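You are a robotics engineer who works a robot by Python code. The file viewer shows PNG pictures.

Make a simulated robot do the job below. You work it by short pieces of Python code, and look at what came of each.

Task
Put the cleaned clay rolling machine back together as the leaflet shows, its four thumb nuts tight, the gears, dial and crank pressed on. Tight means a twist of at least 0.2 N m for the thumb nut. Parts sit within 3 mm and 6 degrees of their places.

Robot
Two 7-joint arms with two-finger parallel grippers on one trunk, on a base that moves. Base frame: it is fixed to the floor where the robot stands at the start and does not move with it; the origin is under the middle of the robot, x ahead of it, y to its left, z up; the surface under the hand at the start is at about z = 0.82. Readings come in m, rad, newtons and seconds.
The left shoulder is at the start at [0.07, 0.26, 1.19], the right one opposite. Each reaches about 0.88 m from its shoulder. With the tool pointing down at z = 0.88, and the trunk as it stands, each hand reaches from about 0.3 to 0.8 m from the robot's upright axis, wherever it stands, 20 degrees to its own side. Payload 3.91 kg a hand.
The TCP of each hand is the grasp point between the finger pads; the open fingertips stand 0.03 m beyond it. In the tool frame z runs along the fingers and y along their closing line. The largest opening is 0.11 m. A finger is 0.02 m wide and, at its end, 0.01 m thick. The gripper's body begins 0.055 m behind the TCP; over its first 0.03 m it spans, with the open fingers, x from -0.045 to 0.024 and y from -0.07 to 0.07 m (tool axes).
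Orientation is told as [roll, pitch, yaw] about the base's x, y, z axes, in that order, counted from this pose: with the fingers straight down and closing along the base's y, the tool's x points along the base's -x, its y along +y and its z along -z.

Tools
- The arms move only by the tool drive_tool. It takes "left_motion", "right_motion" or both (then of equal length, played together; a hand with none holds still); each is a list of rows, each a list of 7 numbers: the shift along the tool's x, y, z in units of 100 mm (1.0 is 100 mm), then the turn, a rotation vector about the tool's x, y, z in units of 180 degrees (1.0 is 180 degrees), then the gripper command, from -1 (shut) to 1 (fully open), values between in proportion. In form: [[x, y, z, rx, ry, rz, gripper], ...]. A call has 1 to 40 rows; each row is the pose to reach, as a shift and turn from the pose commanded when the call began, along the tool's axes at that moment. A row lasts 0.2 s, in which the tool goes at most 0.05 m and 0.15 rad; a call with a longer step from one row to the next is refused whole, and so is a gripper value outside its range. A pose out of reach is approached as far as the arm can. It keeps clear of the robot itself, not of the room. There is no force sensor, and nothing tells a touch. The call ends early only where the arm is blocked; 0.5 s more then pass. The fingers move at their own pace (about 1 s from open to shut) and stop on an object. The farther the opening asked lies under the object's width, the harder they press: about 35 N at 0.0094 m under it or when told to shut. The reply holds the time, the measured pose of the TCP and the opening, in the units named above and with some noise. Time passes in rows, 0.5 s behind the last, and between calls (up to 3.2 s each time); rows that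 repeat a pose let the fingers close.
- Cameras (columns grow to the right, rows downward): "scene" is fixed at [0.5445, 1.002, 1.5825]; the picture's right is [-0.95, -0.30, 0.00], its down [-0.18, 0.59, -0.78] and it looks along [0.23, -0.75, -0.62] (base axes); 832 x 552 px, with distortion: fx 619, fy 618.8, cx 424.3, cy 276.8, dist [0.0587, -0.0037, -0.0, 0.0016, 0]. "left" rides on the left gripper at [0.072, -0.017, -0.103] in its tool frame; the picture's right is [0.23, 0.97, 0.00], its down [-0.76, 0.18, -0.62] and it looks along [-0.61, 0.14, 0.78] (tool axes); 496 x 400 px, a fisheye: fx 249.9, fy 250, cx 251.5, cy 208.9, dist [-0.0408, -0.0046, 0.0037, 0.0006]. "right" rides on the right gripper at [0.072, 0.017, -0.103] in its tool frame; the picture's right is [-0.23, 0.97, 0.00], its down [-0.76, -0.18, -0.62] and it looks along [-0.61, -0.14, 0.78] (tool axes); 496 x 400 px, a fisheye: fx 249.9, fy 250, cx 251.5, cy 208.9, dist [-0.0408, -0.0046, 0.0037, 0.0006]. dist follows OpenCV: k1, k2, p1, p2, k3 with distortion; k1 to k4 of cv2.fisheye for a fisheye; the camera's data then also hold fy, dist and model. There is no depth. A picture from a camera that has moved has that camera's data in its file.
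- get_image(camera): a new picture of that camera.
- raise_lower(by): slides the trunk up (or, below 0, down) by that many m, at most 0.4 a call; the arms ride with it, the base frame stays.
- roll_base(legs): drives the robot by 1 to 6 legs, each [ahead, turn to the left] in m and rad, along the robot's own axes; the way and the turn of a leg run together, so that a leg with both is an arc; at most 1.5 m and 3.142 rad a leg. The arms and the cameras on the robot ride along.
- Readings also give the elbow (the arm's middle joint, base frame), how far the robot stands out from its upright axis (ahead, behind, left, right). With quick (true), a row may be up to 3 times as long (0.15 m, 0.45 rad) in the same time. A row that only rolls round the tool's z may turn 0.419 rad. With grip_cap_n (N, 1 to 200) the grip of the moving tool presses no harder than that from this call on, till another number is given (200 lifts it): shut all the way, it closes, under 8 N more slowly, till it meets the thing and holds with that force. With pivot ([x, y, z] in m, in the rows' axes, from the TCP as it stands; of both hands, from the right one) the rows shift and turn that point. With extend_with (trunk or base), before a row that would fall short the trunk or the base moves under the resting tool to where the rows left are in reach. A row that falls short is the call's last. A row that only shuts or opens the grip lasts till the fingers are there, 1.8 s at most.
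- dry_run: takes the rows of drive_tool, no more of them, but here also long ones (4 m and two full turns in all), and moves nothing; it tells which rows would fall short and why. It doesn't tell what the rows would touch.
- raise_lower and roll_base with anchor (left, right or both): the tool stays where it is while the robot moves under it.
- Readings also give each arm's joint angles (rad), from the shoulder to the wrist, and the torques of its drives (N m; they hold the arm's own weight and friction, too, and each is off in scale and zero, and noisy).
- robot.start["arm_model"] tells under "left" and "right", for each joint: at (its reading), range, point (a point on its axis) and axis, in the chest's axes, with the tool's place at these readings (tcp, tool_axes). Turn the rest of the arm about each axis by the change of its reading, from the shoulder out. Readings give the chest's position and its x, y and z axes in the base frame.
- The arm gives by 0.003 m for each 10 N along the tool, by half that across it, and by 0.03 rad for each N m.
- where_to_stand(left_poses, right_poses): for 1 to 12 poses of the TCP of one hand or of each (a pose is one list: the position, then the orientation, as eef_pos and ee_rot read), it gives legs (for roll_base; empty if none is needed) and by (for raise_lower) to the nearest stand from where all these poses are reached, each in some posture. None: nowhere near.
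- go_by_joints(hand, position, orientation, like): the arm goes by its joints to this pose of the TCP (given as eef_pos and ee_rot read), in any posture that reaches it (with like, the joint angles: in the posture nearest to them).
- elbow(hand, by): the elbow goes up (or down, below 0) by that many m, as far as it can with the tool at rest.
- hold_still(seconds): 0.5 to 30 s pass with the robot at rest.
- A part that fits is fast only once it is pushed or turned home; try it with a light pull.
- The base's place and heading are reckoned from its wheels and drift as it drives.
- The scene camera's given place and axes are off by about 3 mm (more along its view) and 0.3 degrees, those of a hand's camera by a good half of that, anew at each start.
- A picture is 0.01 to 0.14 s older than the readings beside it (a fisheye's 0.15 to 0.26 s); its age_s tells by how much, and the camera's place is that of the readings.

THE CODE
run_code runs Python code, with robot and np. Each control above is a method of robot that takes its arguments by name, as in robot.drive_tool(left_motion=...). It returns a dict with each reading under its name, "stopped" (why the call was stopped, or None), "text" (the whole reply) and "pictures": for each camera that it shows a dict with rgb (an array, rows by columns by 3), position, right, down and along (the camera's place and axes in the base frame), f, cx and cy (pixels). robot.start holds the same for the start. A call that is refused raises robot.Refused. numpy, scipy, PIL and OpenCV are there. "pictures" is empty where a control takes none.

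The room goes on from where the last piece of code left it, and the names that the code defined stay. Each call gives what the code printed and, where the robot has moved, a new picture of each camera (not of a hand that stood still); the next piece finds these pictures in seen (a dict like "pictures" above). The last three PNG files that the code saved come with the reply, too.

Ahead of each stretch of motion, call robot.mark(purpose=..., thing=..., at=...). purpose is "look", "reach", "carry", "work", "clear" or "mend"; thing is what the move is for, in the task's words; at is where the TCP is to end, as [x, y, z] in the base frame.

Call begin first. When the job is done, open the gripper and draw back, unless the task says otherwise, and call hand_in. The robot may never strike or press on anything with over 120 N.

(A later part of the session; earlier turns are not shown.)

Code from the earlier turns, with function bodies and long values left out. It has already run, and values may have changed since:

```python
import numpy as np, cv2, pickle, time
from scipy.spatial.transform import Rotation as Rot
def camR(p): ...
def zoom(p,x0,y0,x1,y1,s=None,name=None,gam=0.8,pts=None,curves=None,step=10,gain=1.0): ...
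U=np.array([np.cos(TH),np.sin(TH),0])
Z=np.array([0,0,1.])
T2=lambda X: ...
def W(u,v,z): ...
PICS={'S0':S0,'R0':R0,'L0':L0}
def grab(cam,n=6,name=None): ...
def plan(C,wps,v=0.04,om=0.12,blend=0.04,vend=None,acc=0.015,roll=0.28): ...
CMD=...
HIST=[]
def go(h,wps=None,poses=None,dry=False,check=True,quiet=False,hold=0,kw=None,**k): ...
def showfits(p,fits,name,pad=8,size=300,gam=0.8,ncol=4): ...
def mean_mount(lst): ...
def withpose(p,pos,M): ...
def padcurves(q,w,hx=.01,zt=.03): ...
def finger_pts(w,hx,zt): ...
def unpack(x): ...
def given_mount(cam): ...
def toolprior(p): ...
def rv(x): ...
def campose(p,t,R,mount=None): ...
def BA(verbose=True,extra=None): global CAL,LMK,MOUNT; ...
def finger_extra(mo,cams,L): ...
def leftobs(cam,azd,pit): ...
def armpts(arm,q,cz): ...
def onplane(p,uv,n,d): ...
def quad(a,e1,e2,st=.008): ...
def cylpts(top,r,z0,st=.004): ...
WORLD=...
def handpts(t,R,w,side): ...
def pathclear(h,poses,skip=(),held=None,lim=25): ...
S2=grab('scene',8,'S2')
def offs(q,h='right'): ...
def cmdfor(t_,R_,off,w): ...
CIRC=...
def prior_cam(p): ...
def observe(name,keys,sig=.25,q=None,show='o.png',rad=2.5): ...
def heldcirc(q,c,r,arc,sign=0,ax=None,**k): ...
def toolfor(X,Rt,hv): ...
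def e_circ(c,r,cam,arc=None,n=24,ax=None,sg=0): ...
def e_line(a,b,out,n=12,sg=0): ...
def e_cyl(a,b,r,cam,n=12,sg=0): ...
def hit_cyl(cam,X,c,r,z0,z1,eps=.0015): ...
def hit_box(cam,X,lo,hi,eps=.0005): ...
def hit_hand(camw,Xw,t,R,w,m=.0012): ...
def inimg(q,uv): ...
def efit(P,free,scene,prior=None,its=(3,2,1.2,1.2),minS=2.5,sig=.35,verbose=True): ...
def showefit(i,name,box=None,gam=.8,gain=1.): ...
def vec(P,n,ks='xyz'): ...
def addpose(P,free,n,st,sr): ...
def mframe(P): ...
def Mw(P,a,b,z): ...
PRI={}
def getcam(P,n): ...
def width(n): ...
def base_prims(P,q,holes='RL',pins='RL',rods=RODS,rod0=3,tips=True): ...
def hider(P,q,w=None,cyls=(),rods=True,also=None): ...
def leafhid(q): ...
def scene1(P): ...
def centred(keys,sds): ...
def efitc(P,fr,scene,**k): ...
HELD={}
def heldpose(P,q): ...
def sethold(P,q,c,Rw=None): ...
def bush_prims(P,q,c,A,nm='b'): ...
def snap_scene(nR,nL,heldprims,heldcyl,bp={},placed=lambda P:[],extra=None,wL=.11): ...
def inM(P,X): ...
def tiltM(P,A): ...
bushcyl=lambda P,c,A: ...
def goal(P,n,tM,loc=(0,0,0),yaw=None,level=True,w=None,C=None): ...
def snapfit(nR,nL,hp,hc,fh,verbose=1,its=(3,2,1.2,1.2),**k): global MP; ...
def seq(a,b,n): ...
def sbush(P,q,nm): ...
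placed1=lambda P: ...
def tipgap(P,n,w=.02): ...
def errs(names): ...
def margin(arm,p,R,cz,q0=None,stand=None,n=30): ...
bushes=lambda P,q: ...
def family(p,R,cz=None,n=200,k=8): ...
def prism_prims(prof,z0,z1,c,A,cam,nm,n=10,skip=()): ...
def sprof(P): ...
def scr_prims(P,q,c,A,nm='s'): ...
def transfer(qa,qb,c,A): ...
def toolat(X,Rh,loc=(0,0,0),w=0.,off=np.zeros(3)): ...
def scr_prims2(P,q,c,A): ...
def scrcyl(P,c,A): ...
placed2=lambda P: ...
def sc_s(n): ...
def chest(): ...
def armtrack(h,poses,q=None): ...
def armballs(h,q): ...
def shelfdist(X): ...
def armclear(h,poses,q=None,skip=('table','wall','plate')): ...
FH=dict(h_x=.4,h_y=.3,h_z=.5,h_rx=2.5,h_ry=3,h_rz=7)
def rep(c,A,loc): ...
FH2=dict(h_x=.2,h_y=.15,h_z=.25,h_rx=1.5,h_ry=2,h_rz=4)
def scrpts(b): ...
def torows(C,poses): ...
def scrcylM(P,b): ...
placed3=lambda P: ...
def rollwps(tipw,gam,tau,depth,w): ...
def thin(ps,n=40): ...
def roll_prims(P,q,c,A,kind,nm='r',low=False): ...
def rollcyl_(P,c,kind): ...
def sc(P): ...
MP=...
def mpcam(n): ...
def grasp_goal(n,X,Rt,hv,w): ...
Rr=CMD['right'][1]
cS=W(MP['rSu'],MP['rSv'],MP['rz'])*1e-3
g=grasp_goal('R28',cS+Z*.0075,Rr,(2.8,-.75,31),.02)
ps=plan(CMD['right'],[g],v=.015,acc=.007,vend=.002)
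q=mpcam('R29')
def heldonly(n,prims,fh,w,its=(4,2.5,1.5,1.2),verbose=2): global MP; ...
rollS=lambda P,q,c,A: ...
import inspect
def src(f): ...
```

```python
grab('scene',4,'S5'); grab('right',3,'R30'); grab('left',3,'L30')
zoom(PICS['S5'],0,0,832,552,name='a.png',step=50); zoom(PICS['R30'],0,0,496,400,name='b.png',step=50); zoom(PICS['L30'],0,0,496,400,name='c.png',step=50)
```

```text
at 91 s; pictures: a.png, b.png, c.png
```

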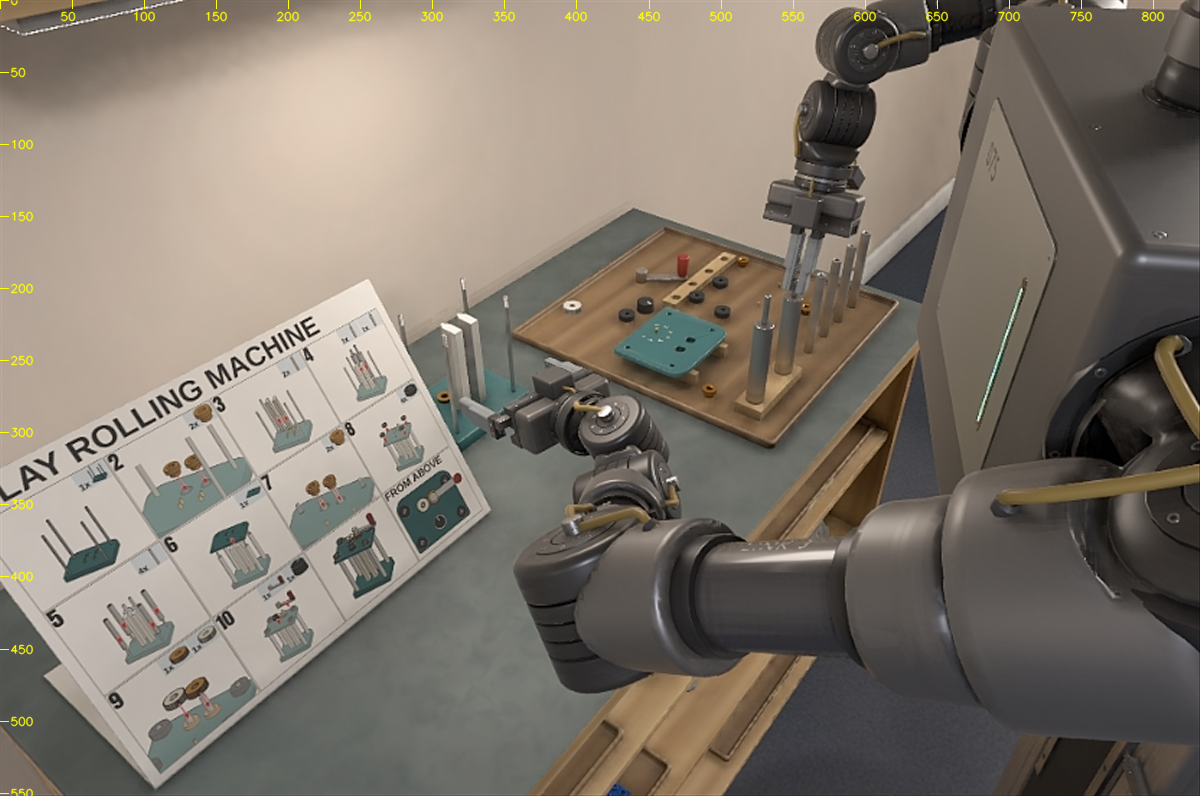

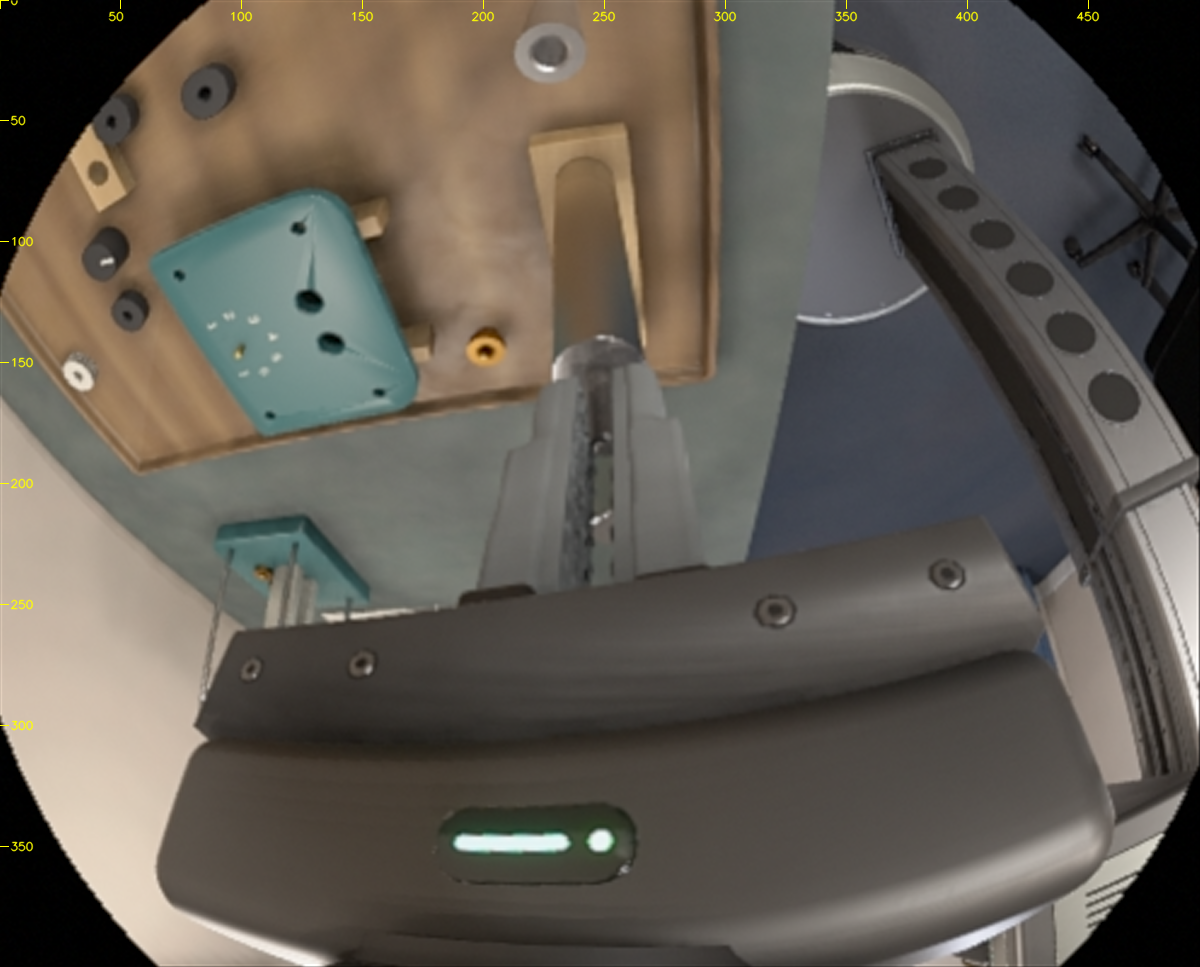

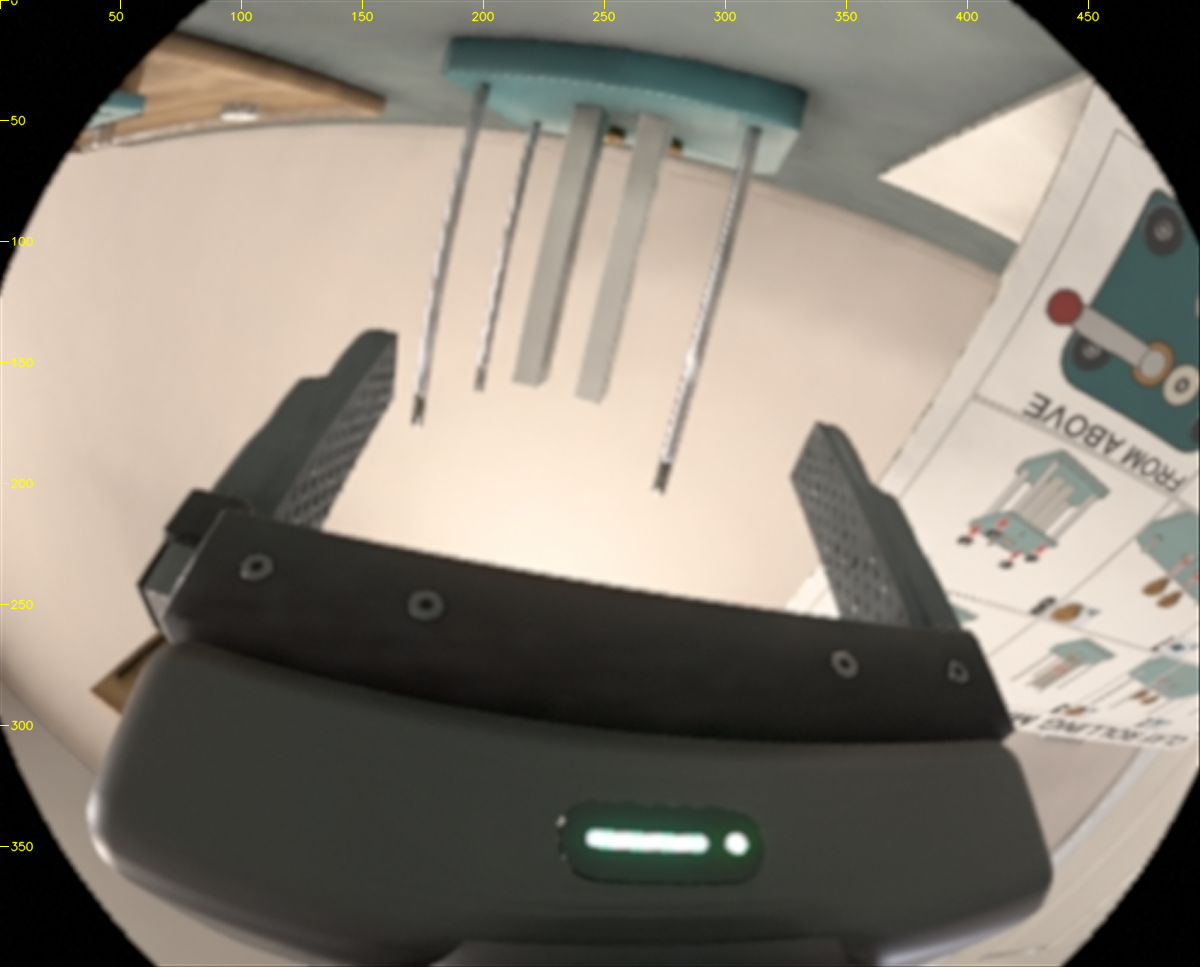

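```python
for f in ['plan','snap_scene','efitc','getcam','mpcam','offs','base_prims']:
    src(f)
print(CMD['right'],T2(CMD['right'][0]))
print(list(WORLD))
```

```text
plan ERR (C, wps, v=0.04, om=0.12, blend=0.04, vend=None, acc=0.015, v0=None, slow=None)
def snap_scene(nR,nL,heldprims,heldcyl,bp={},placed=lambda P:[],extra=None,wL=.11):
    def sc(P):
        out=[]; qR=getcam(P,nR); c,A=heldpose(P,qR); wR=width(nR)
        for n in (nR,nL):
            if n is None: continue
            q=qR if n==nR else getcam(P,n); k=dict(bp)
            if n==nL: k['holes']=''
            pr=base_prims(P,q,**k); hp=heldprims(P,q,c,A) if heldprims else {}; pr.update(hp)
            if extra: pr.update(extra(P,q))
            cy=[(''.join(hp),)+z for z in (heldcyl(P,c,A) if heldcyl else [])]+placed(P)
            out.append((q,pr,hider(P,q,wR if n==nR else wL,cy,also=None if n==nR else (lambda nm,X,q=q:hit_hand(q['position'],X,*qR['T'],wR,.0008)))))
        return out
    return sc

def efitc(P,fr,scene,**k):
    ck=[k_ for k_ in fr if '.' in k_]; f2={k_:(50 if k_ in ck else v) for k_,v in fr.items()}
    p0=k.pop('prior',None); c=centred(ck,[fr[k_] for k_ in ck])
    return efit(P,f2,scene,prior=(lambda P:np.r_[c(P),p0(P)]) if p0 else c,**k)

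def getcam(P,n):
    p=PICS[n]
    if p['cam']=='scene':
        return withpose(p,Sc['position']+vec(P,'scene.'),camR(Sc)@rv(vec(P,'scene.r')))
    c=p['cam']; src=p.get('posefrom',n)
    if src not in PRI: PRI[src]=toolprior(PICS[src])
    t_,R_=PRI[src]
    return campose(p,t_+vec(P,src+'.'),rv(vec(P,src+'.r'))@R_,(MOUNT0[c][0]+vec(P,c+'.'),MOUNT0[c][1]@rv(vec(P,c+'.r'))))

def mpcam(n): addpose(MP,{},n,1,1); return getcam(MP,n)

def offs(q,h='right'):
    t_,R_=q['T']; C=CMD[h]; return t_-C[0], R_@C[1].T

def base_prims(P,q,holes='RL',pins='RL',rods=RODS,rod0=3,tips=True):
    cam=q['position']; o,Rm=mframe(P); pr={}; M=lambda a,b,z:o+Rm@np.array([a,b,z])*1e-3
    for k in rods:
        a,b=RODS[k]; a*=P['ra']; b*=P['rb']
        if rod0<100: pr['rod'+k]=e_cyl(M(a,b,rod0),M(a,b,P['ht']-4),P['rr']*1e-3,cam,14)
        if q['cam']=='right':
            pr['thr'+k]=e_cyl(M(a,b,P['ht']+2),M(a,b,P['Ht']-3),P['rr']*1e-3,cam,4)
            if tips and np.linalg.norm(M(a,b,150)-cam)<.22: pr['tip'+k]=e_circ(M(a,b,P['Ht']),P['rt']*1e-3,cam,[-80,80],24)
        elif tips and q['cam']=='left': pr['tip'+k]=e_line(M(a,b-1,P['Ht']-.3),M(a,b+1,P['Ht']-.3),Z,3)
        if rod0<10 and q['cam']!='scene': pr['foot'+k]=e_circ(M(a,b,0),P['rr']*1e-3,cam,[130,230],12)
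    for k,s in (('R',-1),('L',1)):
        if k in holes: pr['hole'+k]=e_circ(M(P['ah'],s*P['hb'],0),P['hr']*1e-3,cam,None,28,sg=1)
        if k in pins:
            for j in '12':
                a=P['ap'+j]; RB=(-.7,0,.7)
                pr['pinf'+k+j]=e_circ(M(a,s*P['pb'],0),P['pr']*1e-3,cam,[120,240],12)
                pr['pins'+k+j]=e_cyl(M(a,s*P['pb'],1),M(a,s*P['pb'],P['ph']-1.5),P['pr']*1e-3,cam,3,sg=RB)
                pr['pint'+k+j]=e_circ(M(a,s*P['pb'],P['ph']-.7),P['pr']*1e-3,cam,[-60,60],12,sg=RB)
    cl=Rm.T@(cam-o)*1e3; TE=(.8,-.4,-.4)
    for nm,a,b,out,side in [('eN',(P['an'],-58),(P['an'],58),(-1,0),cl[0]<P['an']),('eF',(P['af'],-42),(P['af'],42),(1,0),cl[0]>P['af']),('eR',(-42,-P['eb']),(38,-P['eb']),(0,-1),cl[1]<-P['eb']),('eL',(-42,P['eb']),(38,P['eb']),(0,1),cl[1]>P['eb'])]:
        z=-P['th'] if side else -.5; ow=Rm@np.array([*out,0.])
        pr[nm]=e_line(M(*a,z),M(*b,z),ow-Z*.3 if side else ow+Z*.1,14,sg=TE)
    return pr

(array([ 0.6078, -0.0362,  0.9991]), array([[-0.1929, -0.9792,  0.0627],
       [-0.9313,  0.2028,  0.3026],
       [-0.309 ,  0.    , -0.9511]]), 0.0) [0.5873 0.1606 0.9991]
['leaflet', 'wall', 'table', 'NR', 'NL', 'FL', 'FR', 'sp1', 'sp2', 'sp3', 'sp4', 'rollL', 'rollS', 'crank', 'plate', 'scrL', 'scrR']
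at 91 s; pictures: none, as the robot has not moved
```

```python
WORLD.pop('rollS',None)
errs([n for n in PICS if n[0]=='R' and n+'.x' in MP][-8:])
q=getcam(MP,'R29'); c0,A0=heldpose(MP,q); off0=offs(q)[0]; print(T2(c0),off0)
C=CMD['right']
def shp(X,Rh=np.eye(3),off=off0):  # command for the shoulder centre at X, same orientation as now
    return (C[0]+X-c0,C[1],0.)
LR=121.1+13
wps=[shp(c0+Z*.048),shp(W(.70,.19,c0[2]+.05)),shp(W(.83,.34,c0[2]+.042)),shp(Mw(MP,3,-62,LR+5+12)),shp(Mw(MP,19,-35,LR+5+11)),shp(Mw(MP,33,-14,LR+5+10)),shp(Mw(MP,33,6,LR+5+9)),shp(Mw(MP,28,14,LR+5+8))]
ps=plan(C,wps,v=.04,blend=[.015,.05,.05,.015,.012,.012,.008],slow=(.16,.012),acc=.012)
print(len(ps))
hv=vec(MP,'h_'); ax=(HELD['R']@rv(vec(MP,'h_r')))[:,2]
held=(hv-ax*.010,hv-ax*.123,.0125)
print(pathclear('right',ps,held=held,skip=('table',)))
print(armclear('right',ps))
for p in ps: print(np.round(inM(MP,p[0]-C[0]+c0),1),end=' ')
go('right',poses=thin(ps),dry=True);
```

```text
R20 [ 3.12 -0.43 -1.11] [ 0.1 -4.   3.3] reading [ 1.4 -0.6 -1.7] prior [ 1.2 -1.  -1.5]
R21 [ 3.37  0.44 -1.3 ] [-4.8 -3.1  2.5] reading [ 2.7  0.3 -1.6] prior [ 2.3  0.2 -1.4]
R22 [2.83 0.9  0.17] [-3.  -3.6  2.3] reading [ 2.3  1.5 -0.2] prior [ 1.6  1.3 -0.1]
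R24 [-1.71 -0.08 -0.1 ] [ 1.   4.6 -0.2] reading [-2.  -0.9 -0.1] prior [-1.7 -0.1 -0.1]
R25 [ 0.99  0.49 -0.75] [1.5 1.4 0.5] reading [-0.6 -0.8 -0.7] prior [-1.1 -0.7 -0.1]
R26 [ 0.75 -0.3  -0.52] [ 3.6  2.2 -0.1] reading [ 0.5 -1.   0.5] prior [ 0.1 -0.9  0.1]
R28 [-0.97  0.88 -1.19] [ 2.   0.4 -3.7] reading [-1.   1.4 -2.1] prior [-1.   0.9 -1.2]
R29 [-1.15 -0.14 -0.55] [-0.5 -0.6 -2.6] reading [-1.1 -1.6 -0.6] prior [-1.1 -0.1 -0.6]
[0.5857 0.1679 0.9608] [-0.0011  0.0002 -0.0006]
26
{'plate': (20.2, 'held', 8), 'NR': (20.2, 'held', 16), 'FR': (7.9, 'held', 20), 'scrR': (2.9, 'held', 21), 'scrL': (5.1, 'held', 25)}
{'shelf': (39.5, 1, 22), 'qend': [1.56, 0.57, -1.77, 0.79, -1.24, 0.4, 0.6], 'ikerr': np.float64(0.0001)}
[-309.7 -310.9  132.7] [-309.7 -310.9  154. ] [-288.8 -306.5  171.6] [-250.  -298.5  172.3] [-212.3 -286.7  172.6] [-179.2 -265.   172. ] [-152.5 -235.8  170.5] [-127.  -205.5  168.9] [-101.5 -175.3  167.3] [ -79.3 -149.4  165.5] [ -62.  -130.2  163.3] [ -50.1 -117.3  161.4] [ -41.9 -108.5  160. ] [ -33.7 -100.   158.4] [-25.5 -91.5 156.8] [-17.4 -83.1 155.2] [ -9.2 -74.6 153.5] [ -1.2 -65.9 152. ] [  5.9 -56.4 151. ] [ 12.3 -46.4 150.5] [ 18.4 -36.2 150.1] [ 24.9 -26.2 149.7] [ 30.8 -15.9 149.2] [ 33.   -4.3 148.6] [ 31.8   7.4 147.9] [ 28.   14.  147.1] 26 rows: every row is in reach
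at 91 s; pictures: scene
```

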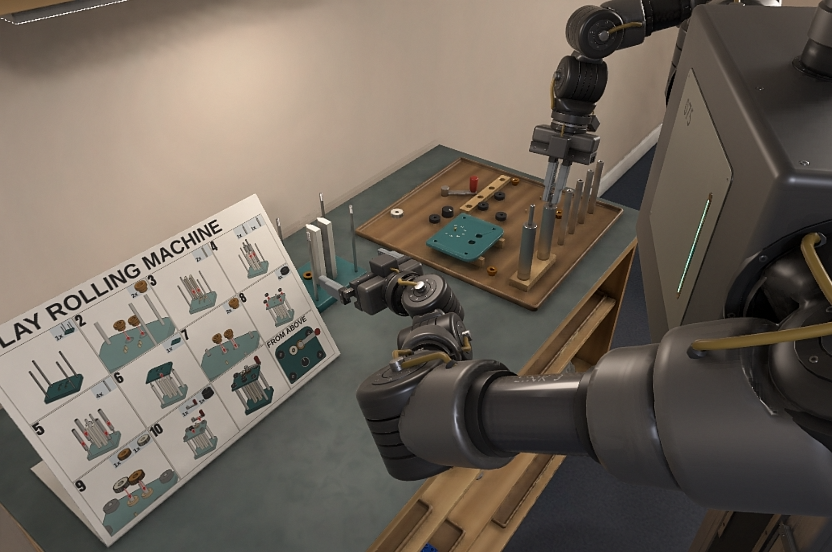

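```python
def shm(a,b,z): return shp(Mw(MP,a,b,z)-U*.0025)
wps=[shp(c0+Z*.048),shp(W(.70,.19,c0[2]+.05)),shp(W(.83,.34,c0[2]+.042)),shm(0,-56,LR+5+13),shm(23,-33,LR+5+12),shm(37,-20,LR+5+11),shm(37,8,LR+5+10),shm(28,14,LR+5+9)]
ps=plan(C,wps,v=.04,blend=[.015,.05,.05,.015,.012,.012,.01],slow=(.13,.012),acc=.012)
print(len(ps),pathclear('right',ps,held=held,skip=('table',)),armclear('right',ps))
robot.mark(purpose='carry',thing='short roller',at=[float(x) for x in shm(24.8,14,126.5)[0]])
go('right',poses=ps,hold=2);
grab('right',4,'R31'); grab('left',4,'L31');
zoom(PICS['R31'],100,0,400,260,name='a.png',step=20); zoom(PICS['L31'],160,10,340,210,name='b.png',step=20);
```

```text
25 {'plate': (20.2, 'held', 8), 'NR': (13.9, 'held', 14), 'FR': (9.3, 'held', 19), 'scrR': (3.8, 'held', 19), 'scrL': (2.6, 'held', 24)} {'shelf': (38.2, 1, 21), 'qend': [1.56, 0.58, -1.76, 0.82, -1.24, 0.38, 0.61], 'ikerr': np.float64(0.0001)}
t 96.7 rows 27 stopped None TCP uvz [0.9261 0.4797 1.0232] err mm uvz [-1.  -0.9 -0.8] rot mrad [-1.3  0.8 -0.3] w 0.007 q [1.536, 0.583, -1.688, 0.808, -1.281, 0.339, 0.585] tq [26.55, -0.49, 5.91, -0.45, 0.1, 0.62, -0.07] chest 1.32
at 97 s; pictures: scene, right, a.png, b.png
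```

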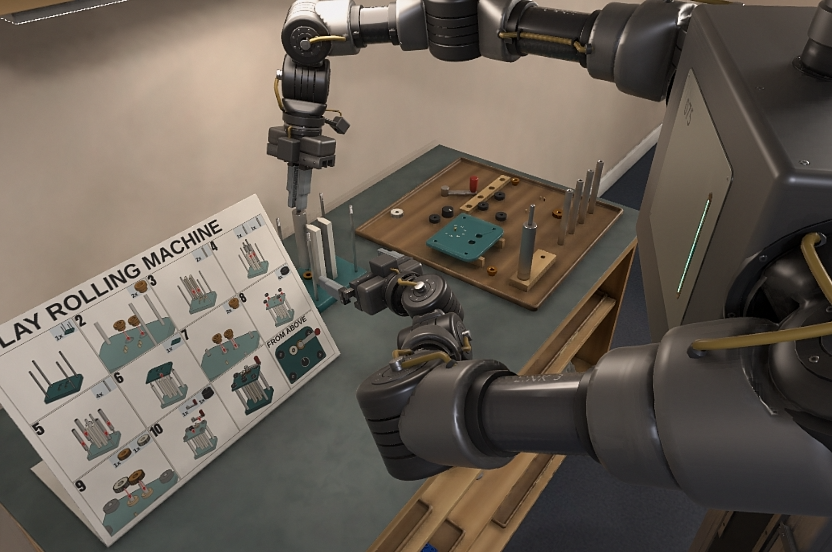

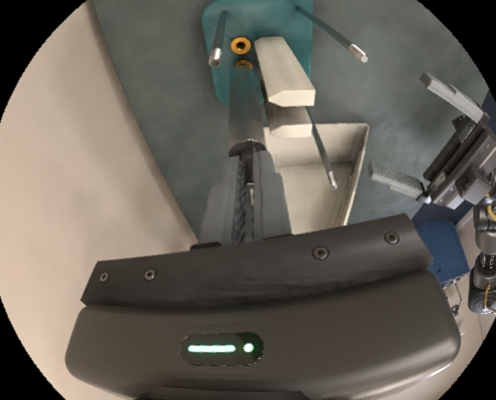

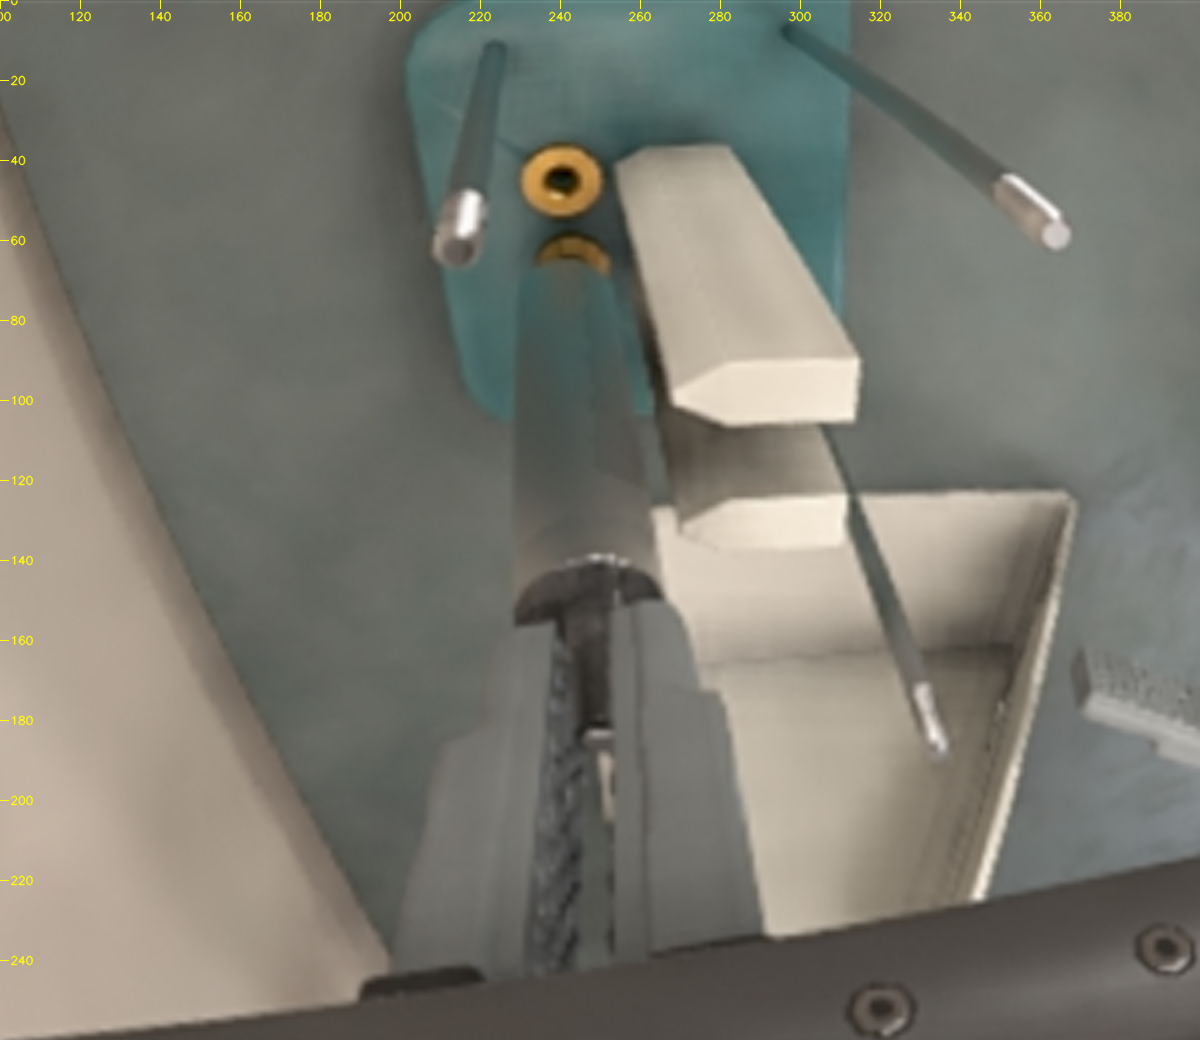

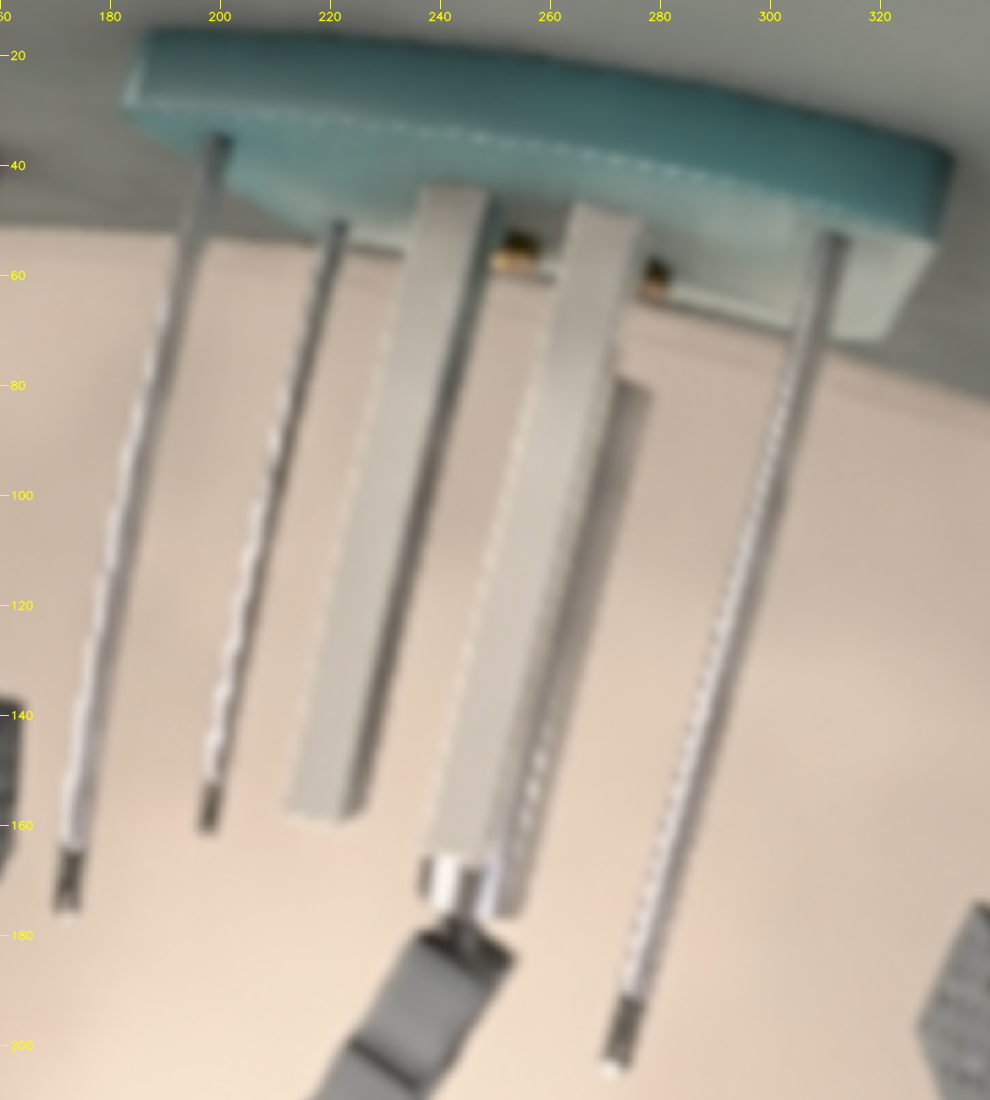

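```python
placed4=lambda P:placed2(P)+scrcylM(P,14)+scrcylM(P,-14)
def rollSp(P,q,c,A):
    pr=roll_prims(P,q,c,A,'S')
    return pr
c,A=snapfit('R31','L31',rollSp,lambda P,c,A:rollcyl_(P,c,'S'),{'h_x':.6,'h_y':.3,'h_z':.8,'h_rx':4,'h_ry':10},verbose=2,bp=dict(holes='',pins=''),placed=placed4,extra=lambda P,q:bushes(P,q) if q['cam']=='right' else {})
rep(c,A,(0,0,-121.1)); rep(c,A,(0,0,-133))
showefit(0,'a.png',(190,0,380,200)); showefit(1,'b.png',(160,10,340,210));
```

```text
h_x=4.30(0.25) h_y=-0.51(0.18) h_z=38.08(0.35) h_rx=2.23(2.60) h_ry=2.64(2.84) R31.x=1.25(0.10) R31.rx=-0.42(0.97) R31.y=-1.52(0.13) R31.ry=-0.83(0.90) R31.z=-0.73(0.20) R31.rz=0.23(1.15) L31.x=-0.21(0.33) L31.rx=-0.47(1.27) L31.y=-1.58(0.23) L31.ry=0.18(1.58) L31.z=0.02(0.28) L31.rz=-0.46(1.45)
   rodNR:28/0.12/0.12 thrNR:8/-0.04/0.13 tipNR:10/-0.02/0.04 footNR:3/-0.21/0.21 rodNL:11/0.22/0.37 thrNL:7/0.34/0.61 tipNL:9/0.13/0.35 rodFR:26/-0.02/0.10 thrFR:6/-0.29/0.29 tipFR:10/0.13/0.25 footFR:3/-0.01/0.15 eN:9/-0.07/0.07 eF:11/-0.32/0.32 eL:1/0.60/0.60 rbody:28/-0.04/0.17 rbot:13/-0.10/0.16 b1top:15/0.01/0.11 b1fl:15/0.88/0.88 b2fl:15/0.63/0.63
   rodNR:26/-0.22/0.26 tipNR:3/-0.19/0.19 footNR:3/0.17/0.26 rodNL:28/0.06/0.18 tipNL:3/0.04/0.13 footNL:3/-0.05/0.05 rodFR:24/-0.09/0.12 tipFR:3/0.10/0.10 footFR:3/-0.08/0.08 eN:14/0.02/0.07 eR:10/0.04/0.09 rbody:17/-0.08/0.09 rshaft:3/-0.01/0.28 rbot:4/0.67/0.67 rsh:14/0.12/0.30
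held at [ 27.39  13.19 147.7 ] tilt [ 3.5 -0. ]
point [26.97 13.2  26.6 ] yaw mrad 343.2
point [26.93 13.2  14.7 ] yaw mrad 343.2
at 97 s; pictures: a.png, b.png
```

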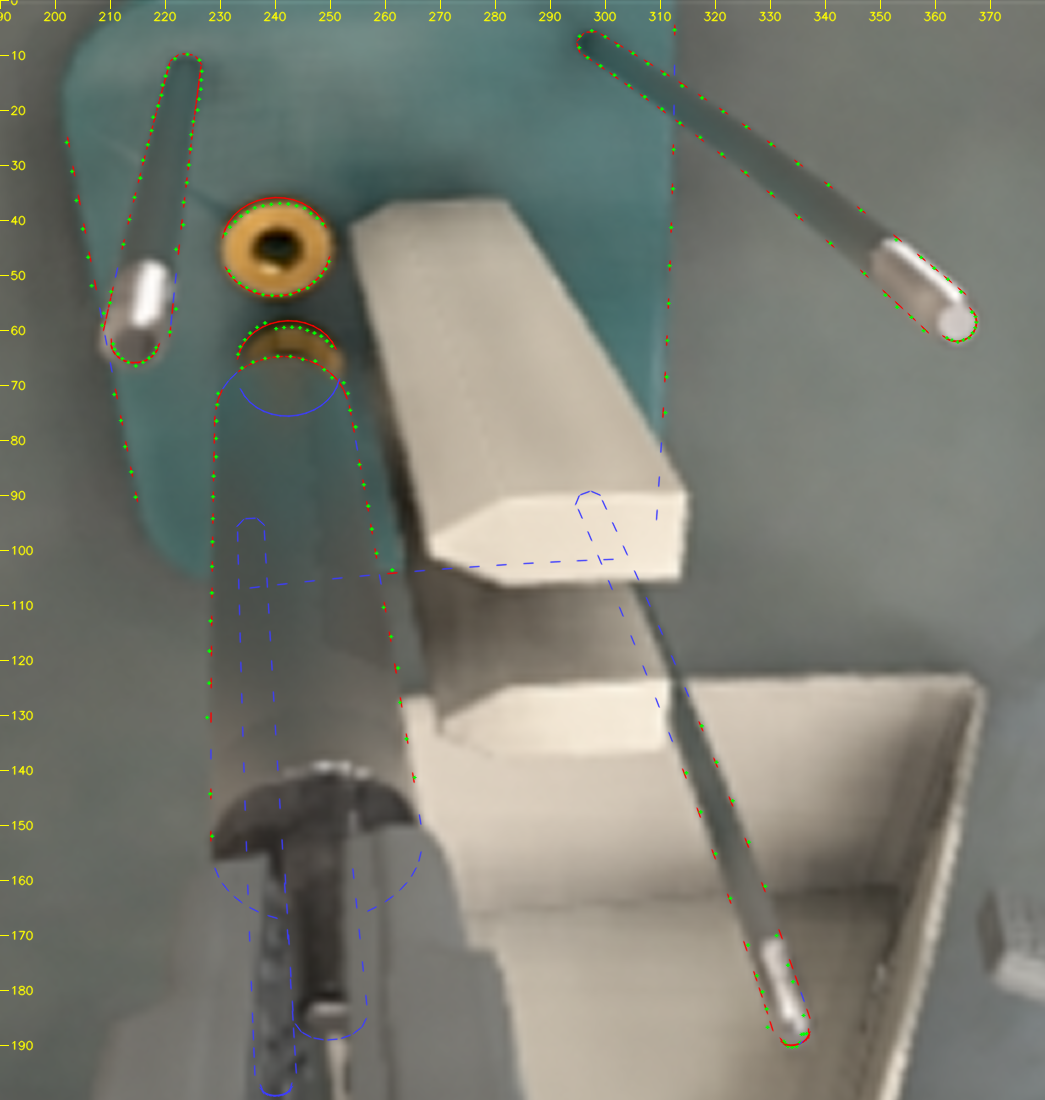

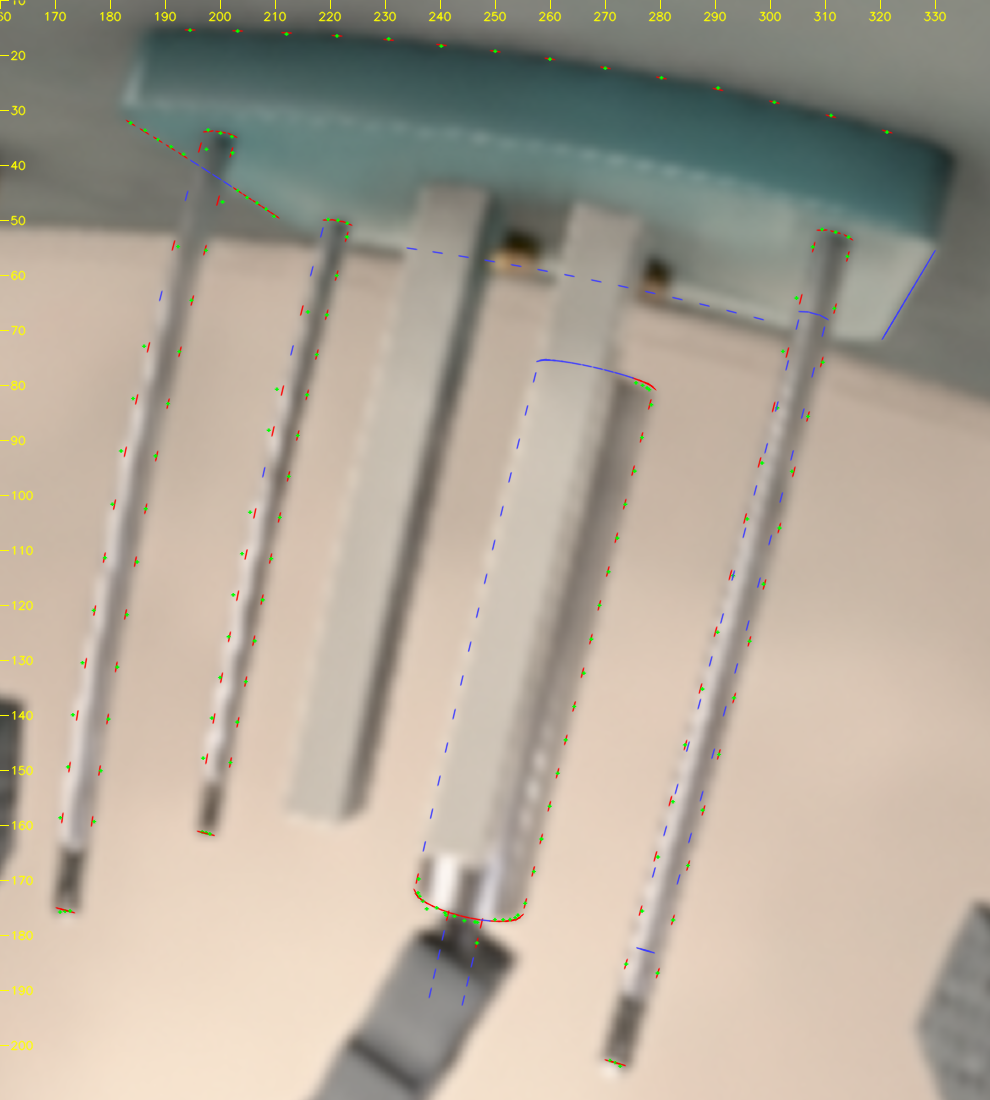

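```python
g=goal(MP,'R31',(24.9,14.05,7.6),loc=(0,0,-133),level=False)
C=CMD['right']
go('right',poses=[(C[0]+(g[0]-C[0])*np.array([s,s,t]),g[1],0.) for s,t in ((.6,.3),(1,.7),(1,1))],hold=2);
grab('right',4,'R32'); grab('left',4,'L32')
FR_={'h_x':.25,'h_y':.15,'h_z':.3,'h_rx':2,'h_ry':3}
c,A=snapfit('R32','L32',rollSp,lambda P,c,A:rollcyl_(P,c,'S'),FR_,verbose=2,bp=dict(holes='',pins=''),placed=placed4,extra=lambda P,q:{k:v for k,v in bushes(P,q).items() if 'top' in k} if q['cam']=='right' else {})
rep(c,A,(0,0,-133))
showefit(0,'a.png',(200,0,300,100)); showefit(1,'b.png',(230,30,310,110));
```

```text
t 97.8 rows 5 stopped None TCP uvz [0.9243 0.4819 1.0185] err mm uvz [-0.7  0.3  1.6] rot mrad [-1.3  0.8 -0.3] w 0.007 q [1.525, 0.581, -1.686, 0.806, -1.272, 0.335, 0.585] tq [26.68, -0.09, 6.07, 0.18, 0.13, 0.44, -0.02] chest 1.32
h_x=4.59(0.17) h_y=-0.49(0.12) h_z=38.02(0.25) h_rx=1.42(1.62) h_ry=3.31(1.93) R32.x=-0.09(0.17) R32.rx=-0.82(1.48) R32.y=-0.36(0.21) R32.ry=-0.36(1.42) R32.z=0.71(0.30) R32.rz=-1.39(1.50) L32.x=-0.62(0.35) L32.rx=-0.08(1.30) L32.y=-1.51(0.26) L32.ry=-0.32(1.59) L32.z=0.18(0.29) L32.rz=0.55(1.48)
   rodNR:28/0.30/0.30 thrNR:8/0.05/0.09 tipNR:10/0.49/0.49 footNR:2/-0.63/0.63 rodNL:6/0.27/0.73 thrNL:4/-0.05/0.31 tipNL:8/0.14/0.80 rodFR:10/0.11/0.81 thrFR:2/-0.59/0.59 tipFR:1/-0.37/0.37 footFR:1/-0.37/0.37 eF:4/1.25/1.25 rbody:16/-0.00/0.20 rbot:13/0.07/0.09 rtip:1/0.32/0.32 b1top:6/0.07/0.71
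   rodNR:25/-0.27/0.27 tipNR:3/-0.76/0.76 footNR:3/0.29/0.29 rodNL:28/-0.17/0.36 tipNL:3/0.29/0.29 footNL:3/-0.01/0.02 rodFR:25/-0.16/0.19 tipFR:3/0.30/0.30 footFR:3/-0.01/0.04 eN:14/0.15/0.15 eR:10/0.02/0.12 rbody:17/0.32/0.32 rshaft:3/-0.08/0.08 rbot:5/0.06/0.06 rsh:6/0.51/0.51
held at [ 24.34  14.82 143.38] tilt [5.1 0.9]
point [23.66 14.7  10.38] yaw mrad 340.2
at 98 s; pictures: scene, right, a.png, b.png
```

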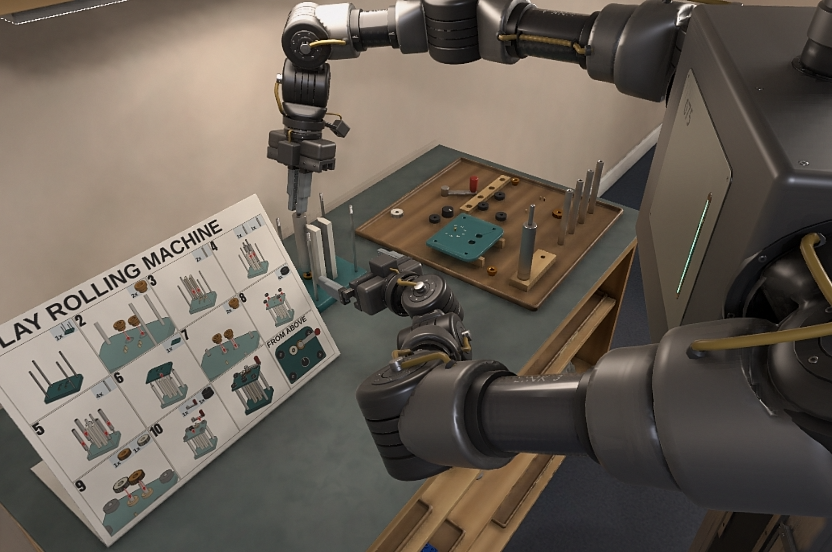

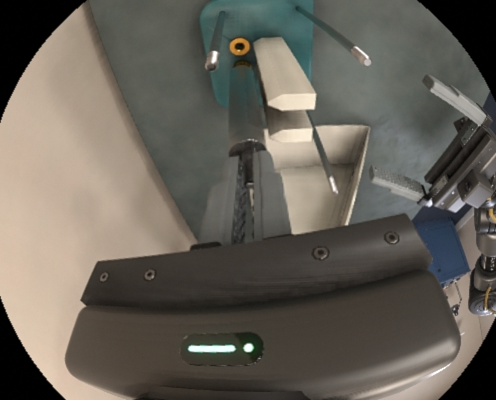

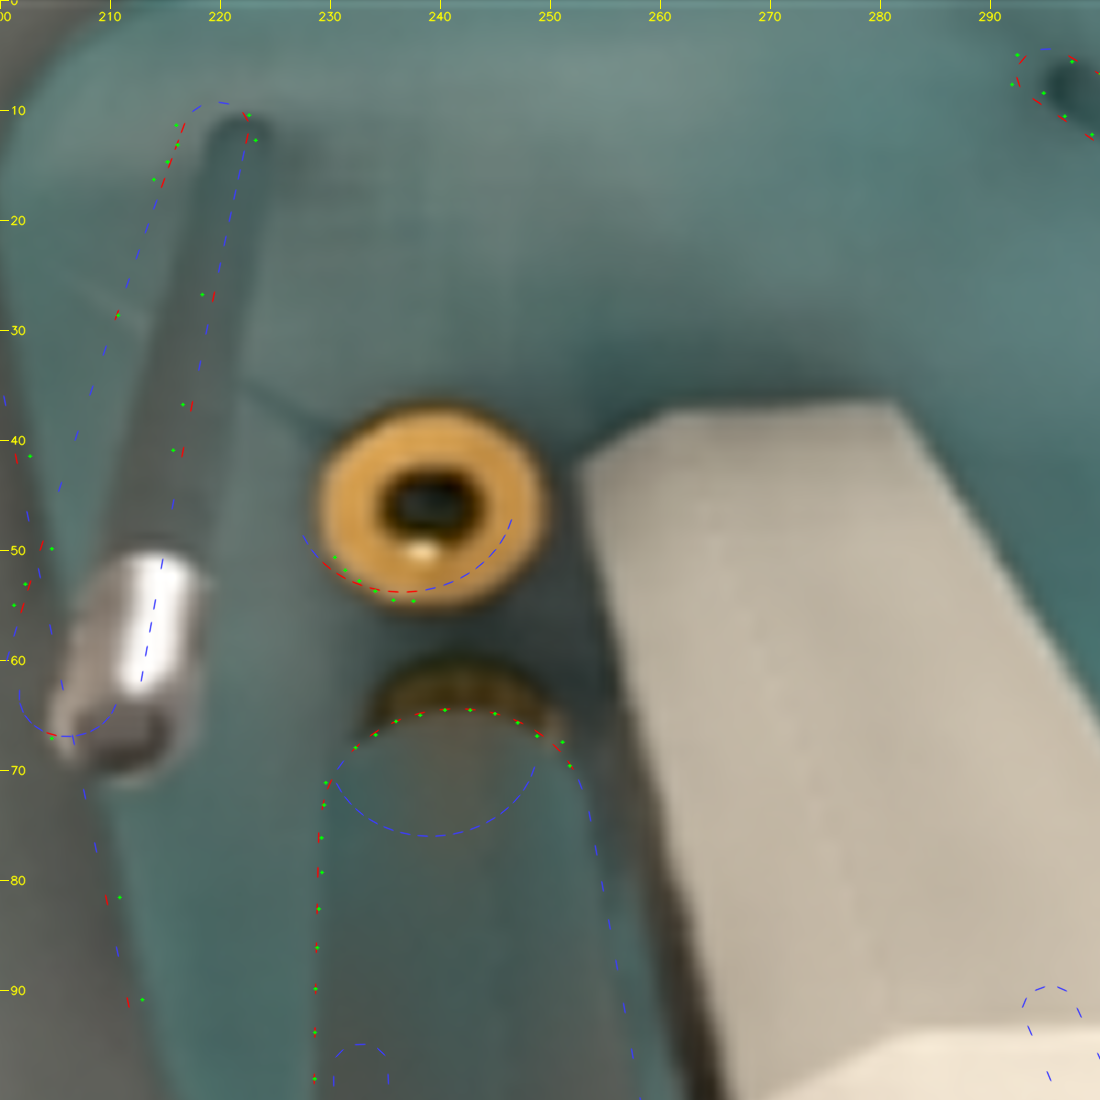

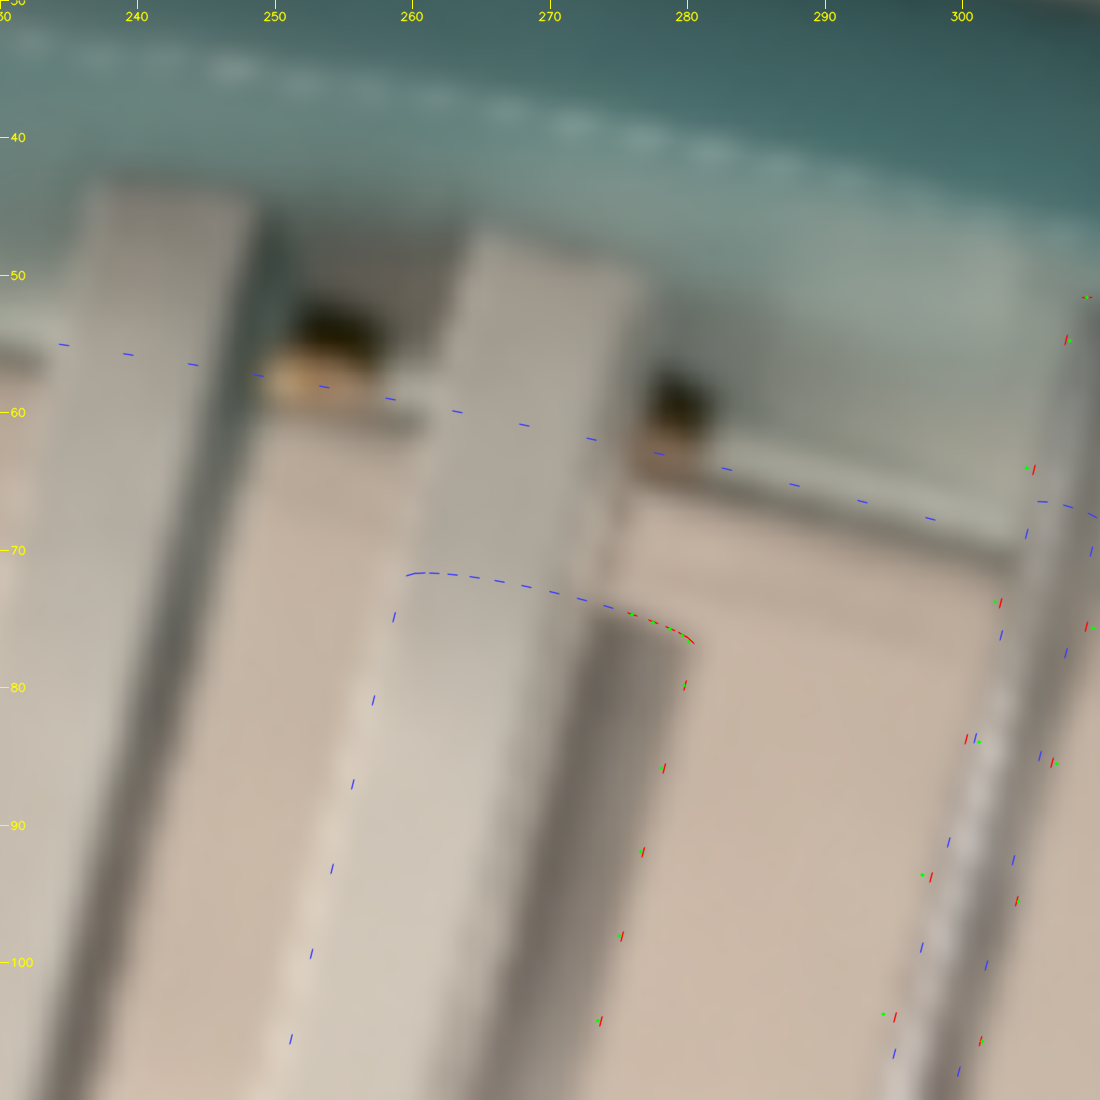

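```python
def cmdof(n):
    p=PICS[n]; return [x for x in HIST if x[1]<=p['logi'] and x[0]==p['cam']][-1][2]
def setpose(n,t_,R_):
    mpcam(n); t0,R0=PRI[n]; d=(t_-t0)*1e3; r=Rot.from_matrix(R_@R0.T).as_rotvec()*1e3
    for i,k in enumerate('xyz'): MP[n+'.'+k]=d[i]; MP[n+'.r'+k]=r[i]
def initfrom(n,m):
    t_,R_=getcam(MP,m)['T']
    if PICS[n]['cam']=='left' and cmdof(n) is cmdof(m): setpose(n,t_,R_); return
    a,b=cmdof(m),cmdof(n); setpose(n,t_+b[0]-a[0],b[1]@a[1].T@R_)
initfrom('R32','R31'); initfrom('L32','L31')
btop=lambda P,q:{k:v for k,v in bushes(P,q).items() if 'top' in k} if q['cam']=='right' else {}
c,A=snapfit('R32','L32',rollSp,lambda P,c,A:rollcyl_(P,c,'S'),FR_,verbose=2,bp=dict(holes='',pins=''),placed=placed4,extra=btop)
rep(c,A,(0,0,-133)); errs(['R31','R32'])
showefit(0,'a.png',(200,0,300,100)); showefit(1,'b.png',(230,30,310,110));
```

```text
h_x=4.42(0.16) h_y=-0.51(0.12) h_z=38.15(0.23) h_rx=1.75(1.61) h_ry=2.69(1.76) R32.x=1.34(0.09) R32.rx=1.03(1.00) R32.y=-2.37(0.13) R32.ry=-1.22(0.88) R32.z=-0.79(0.19) R32.rz=0.39(1.11) L32.x=-0.23(0.34) L32.rx=0.06(1.28) L32.y=-1.74(0.23) L32.ry=-0.33(1.58) L32.z=0.04(0.29) L32.rz=-0.56(1.45)
   rodNR:28/0.09/0.09 thrNR:8/0.02/0.12 tipNR:10/-0.03/0.04 footNR:3/-0.18/0.18 rodNL:14/0.18/0.30 thrNL:6/0.02/0.10 tipNL:7/0.14/0.41 rodFR:27/-0.02/0.12 thrFR:7/-0.29/0.29 tipFR:10/-0.20/0.20 footFR:3/0.18/0.18 eN:9/0.01/0.06 eF:9/-0.33/0.33 rbody:28/0.04/0.26 rbot:14/-0.13/0.14 rtip:1/0.43/0.43 b1top:15/0.01/0.12
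   rodNR:25/-0.24/0.24 tipNR:3/-0.47/0.47 footNR:3/0.24/0.24 rodNL:28/0.05/0.13 tipNL:3/0.76/0.76 footNL:3/0.01/0.08 rodFR:25/-0.04/0.13 tipFR:3/0.53/0.53 footFR:3/-0.06/0.06 eN:14/0.13/0.15 eR:10/0.07/0.16 rbody:16/-0.14/0.14 rshaft:2/0.18/0.60 rbot:5/0.90/0.90 rsh:14/0.04/0.26
held at [ 26.34  13.67 141.83] tilt [ 4.4 -1.6]
point [25.75 13.89  8.83] yaw mrad 342.0
R31 [ 0.72 -1.13 -1.15] [-1.6 -0.4  0.1] reading [-1.  -0.9 -0.8] prior [-0.9 -0.1 -0.4]
R32 [ 1.72 -1.49  0.17] [ 0.4  0.7 -1.1] reading [-0.7  0.3  1.6] prior [-0.3  0.3  1. ]
at 98 s; pictures: a.png, b.png
```

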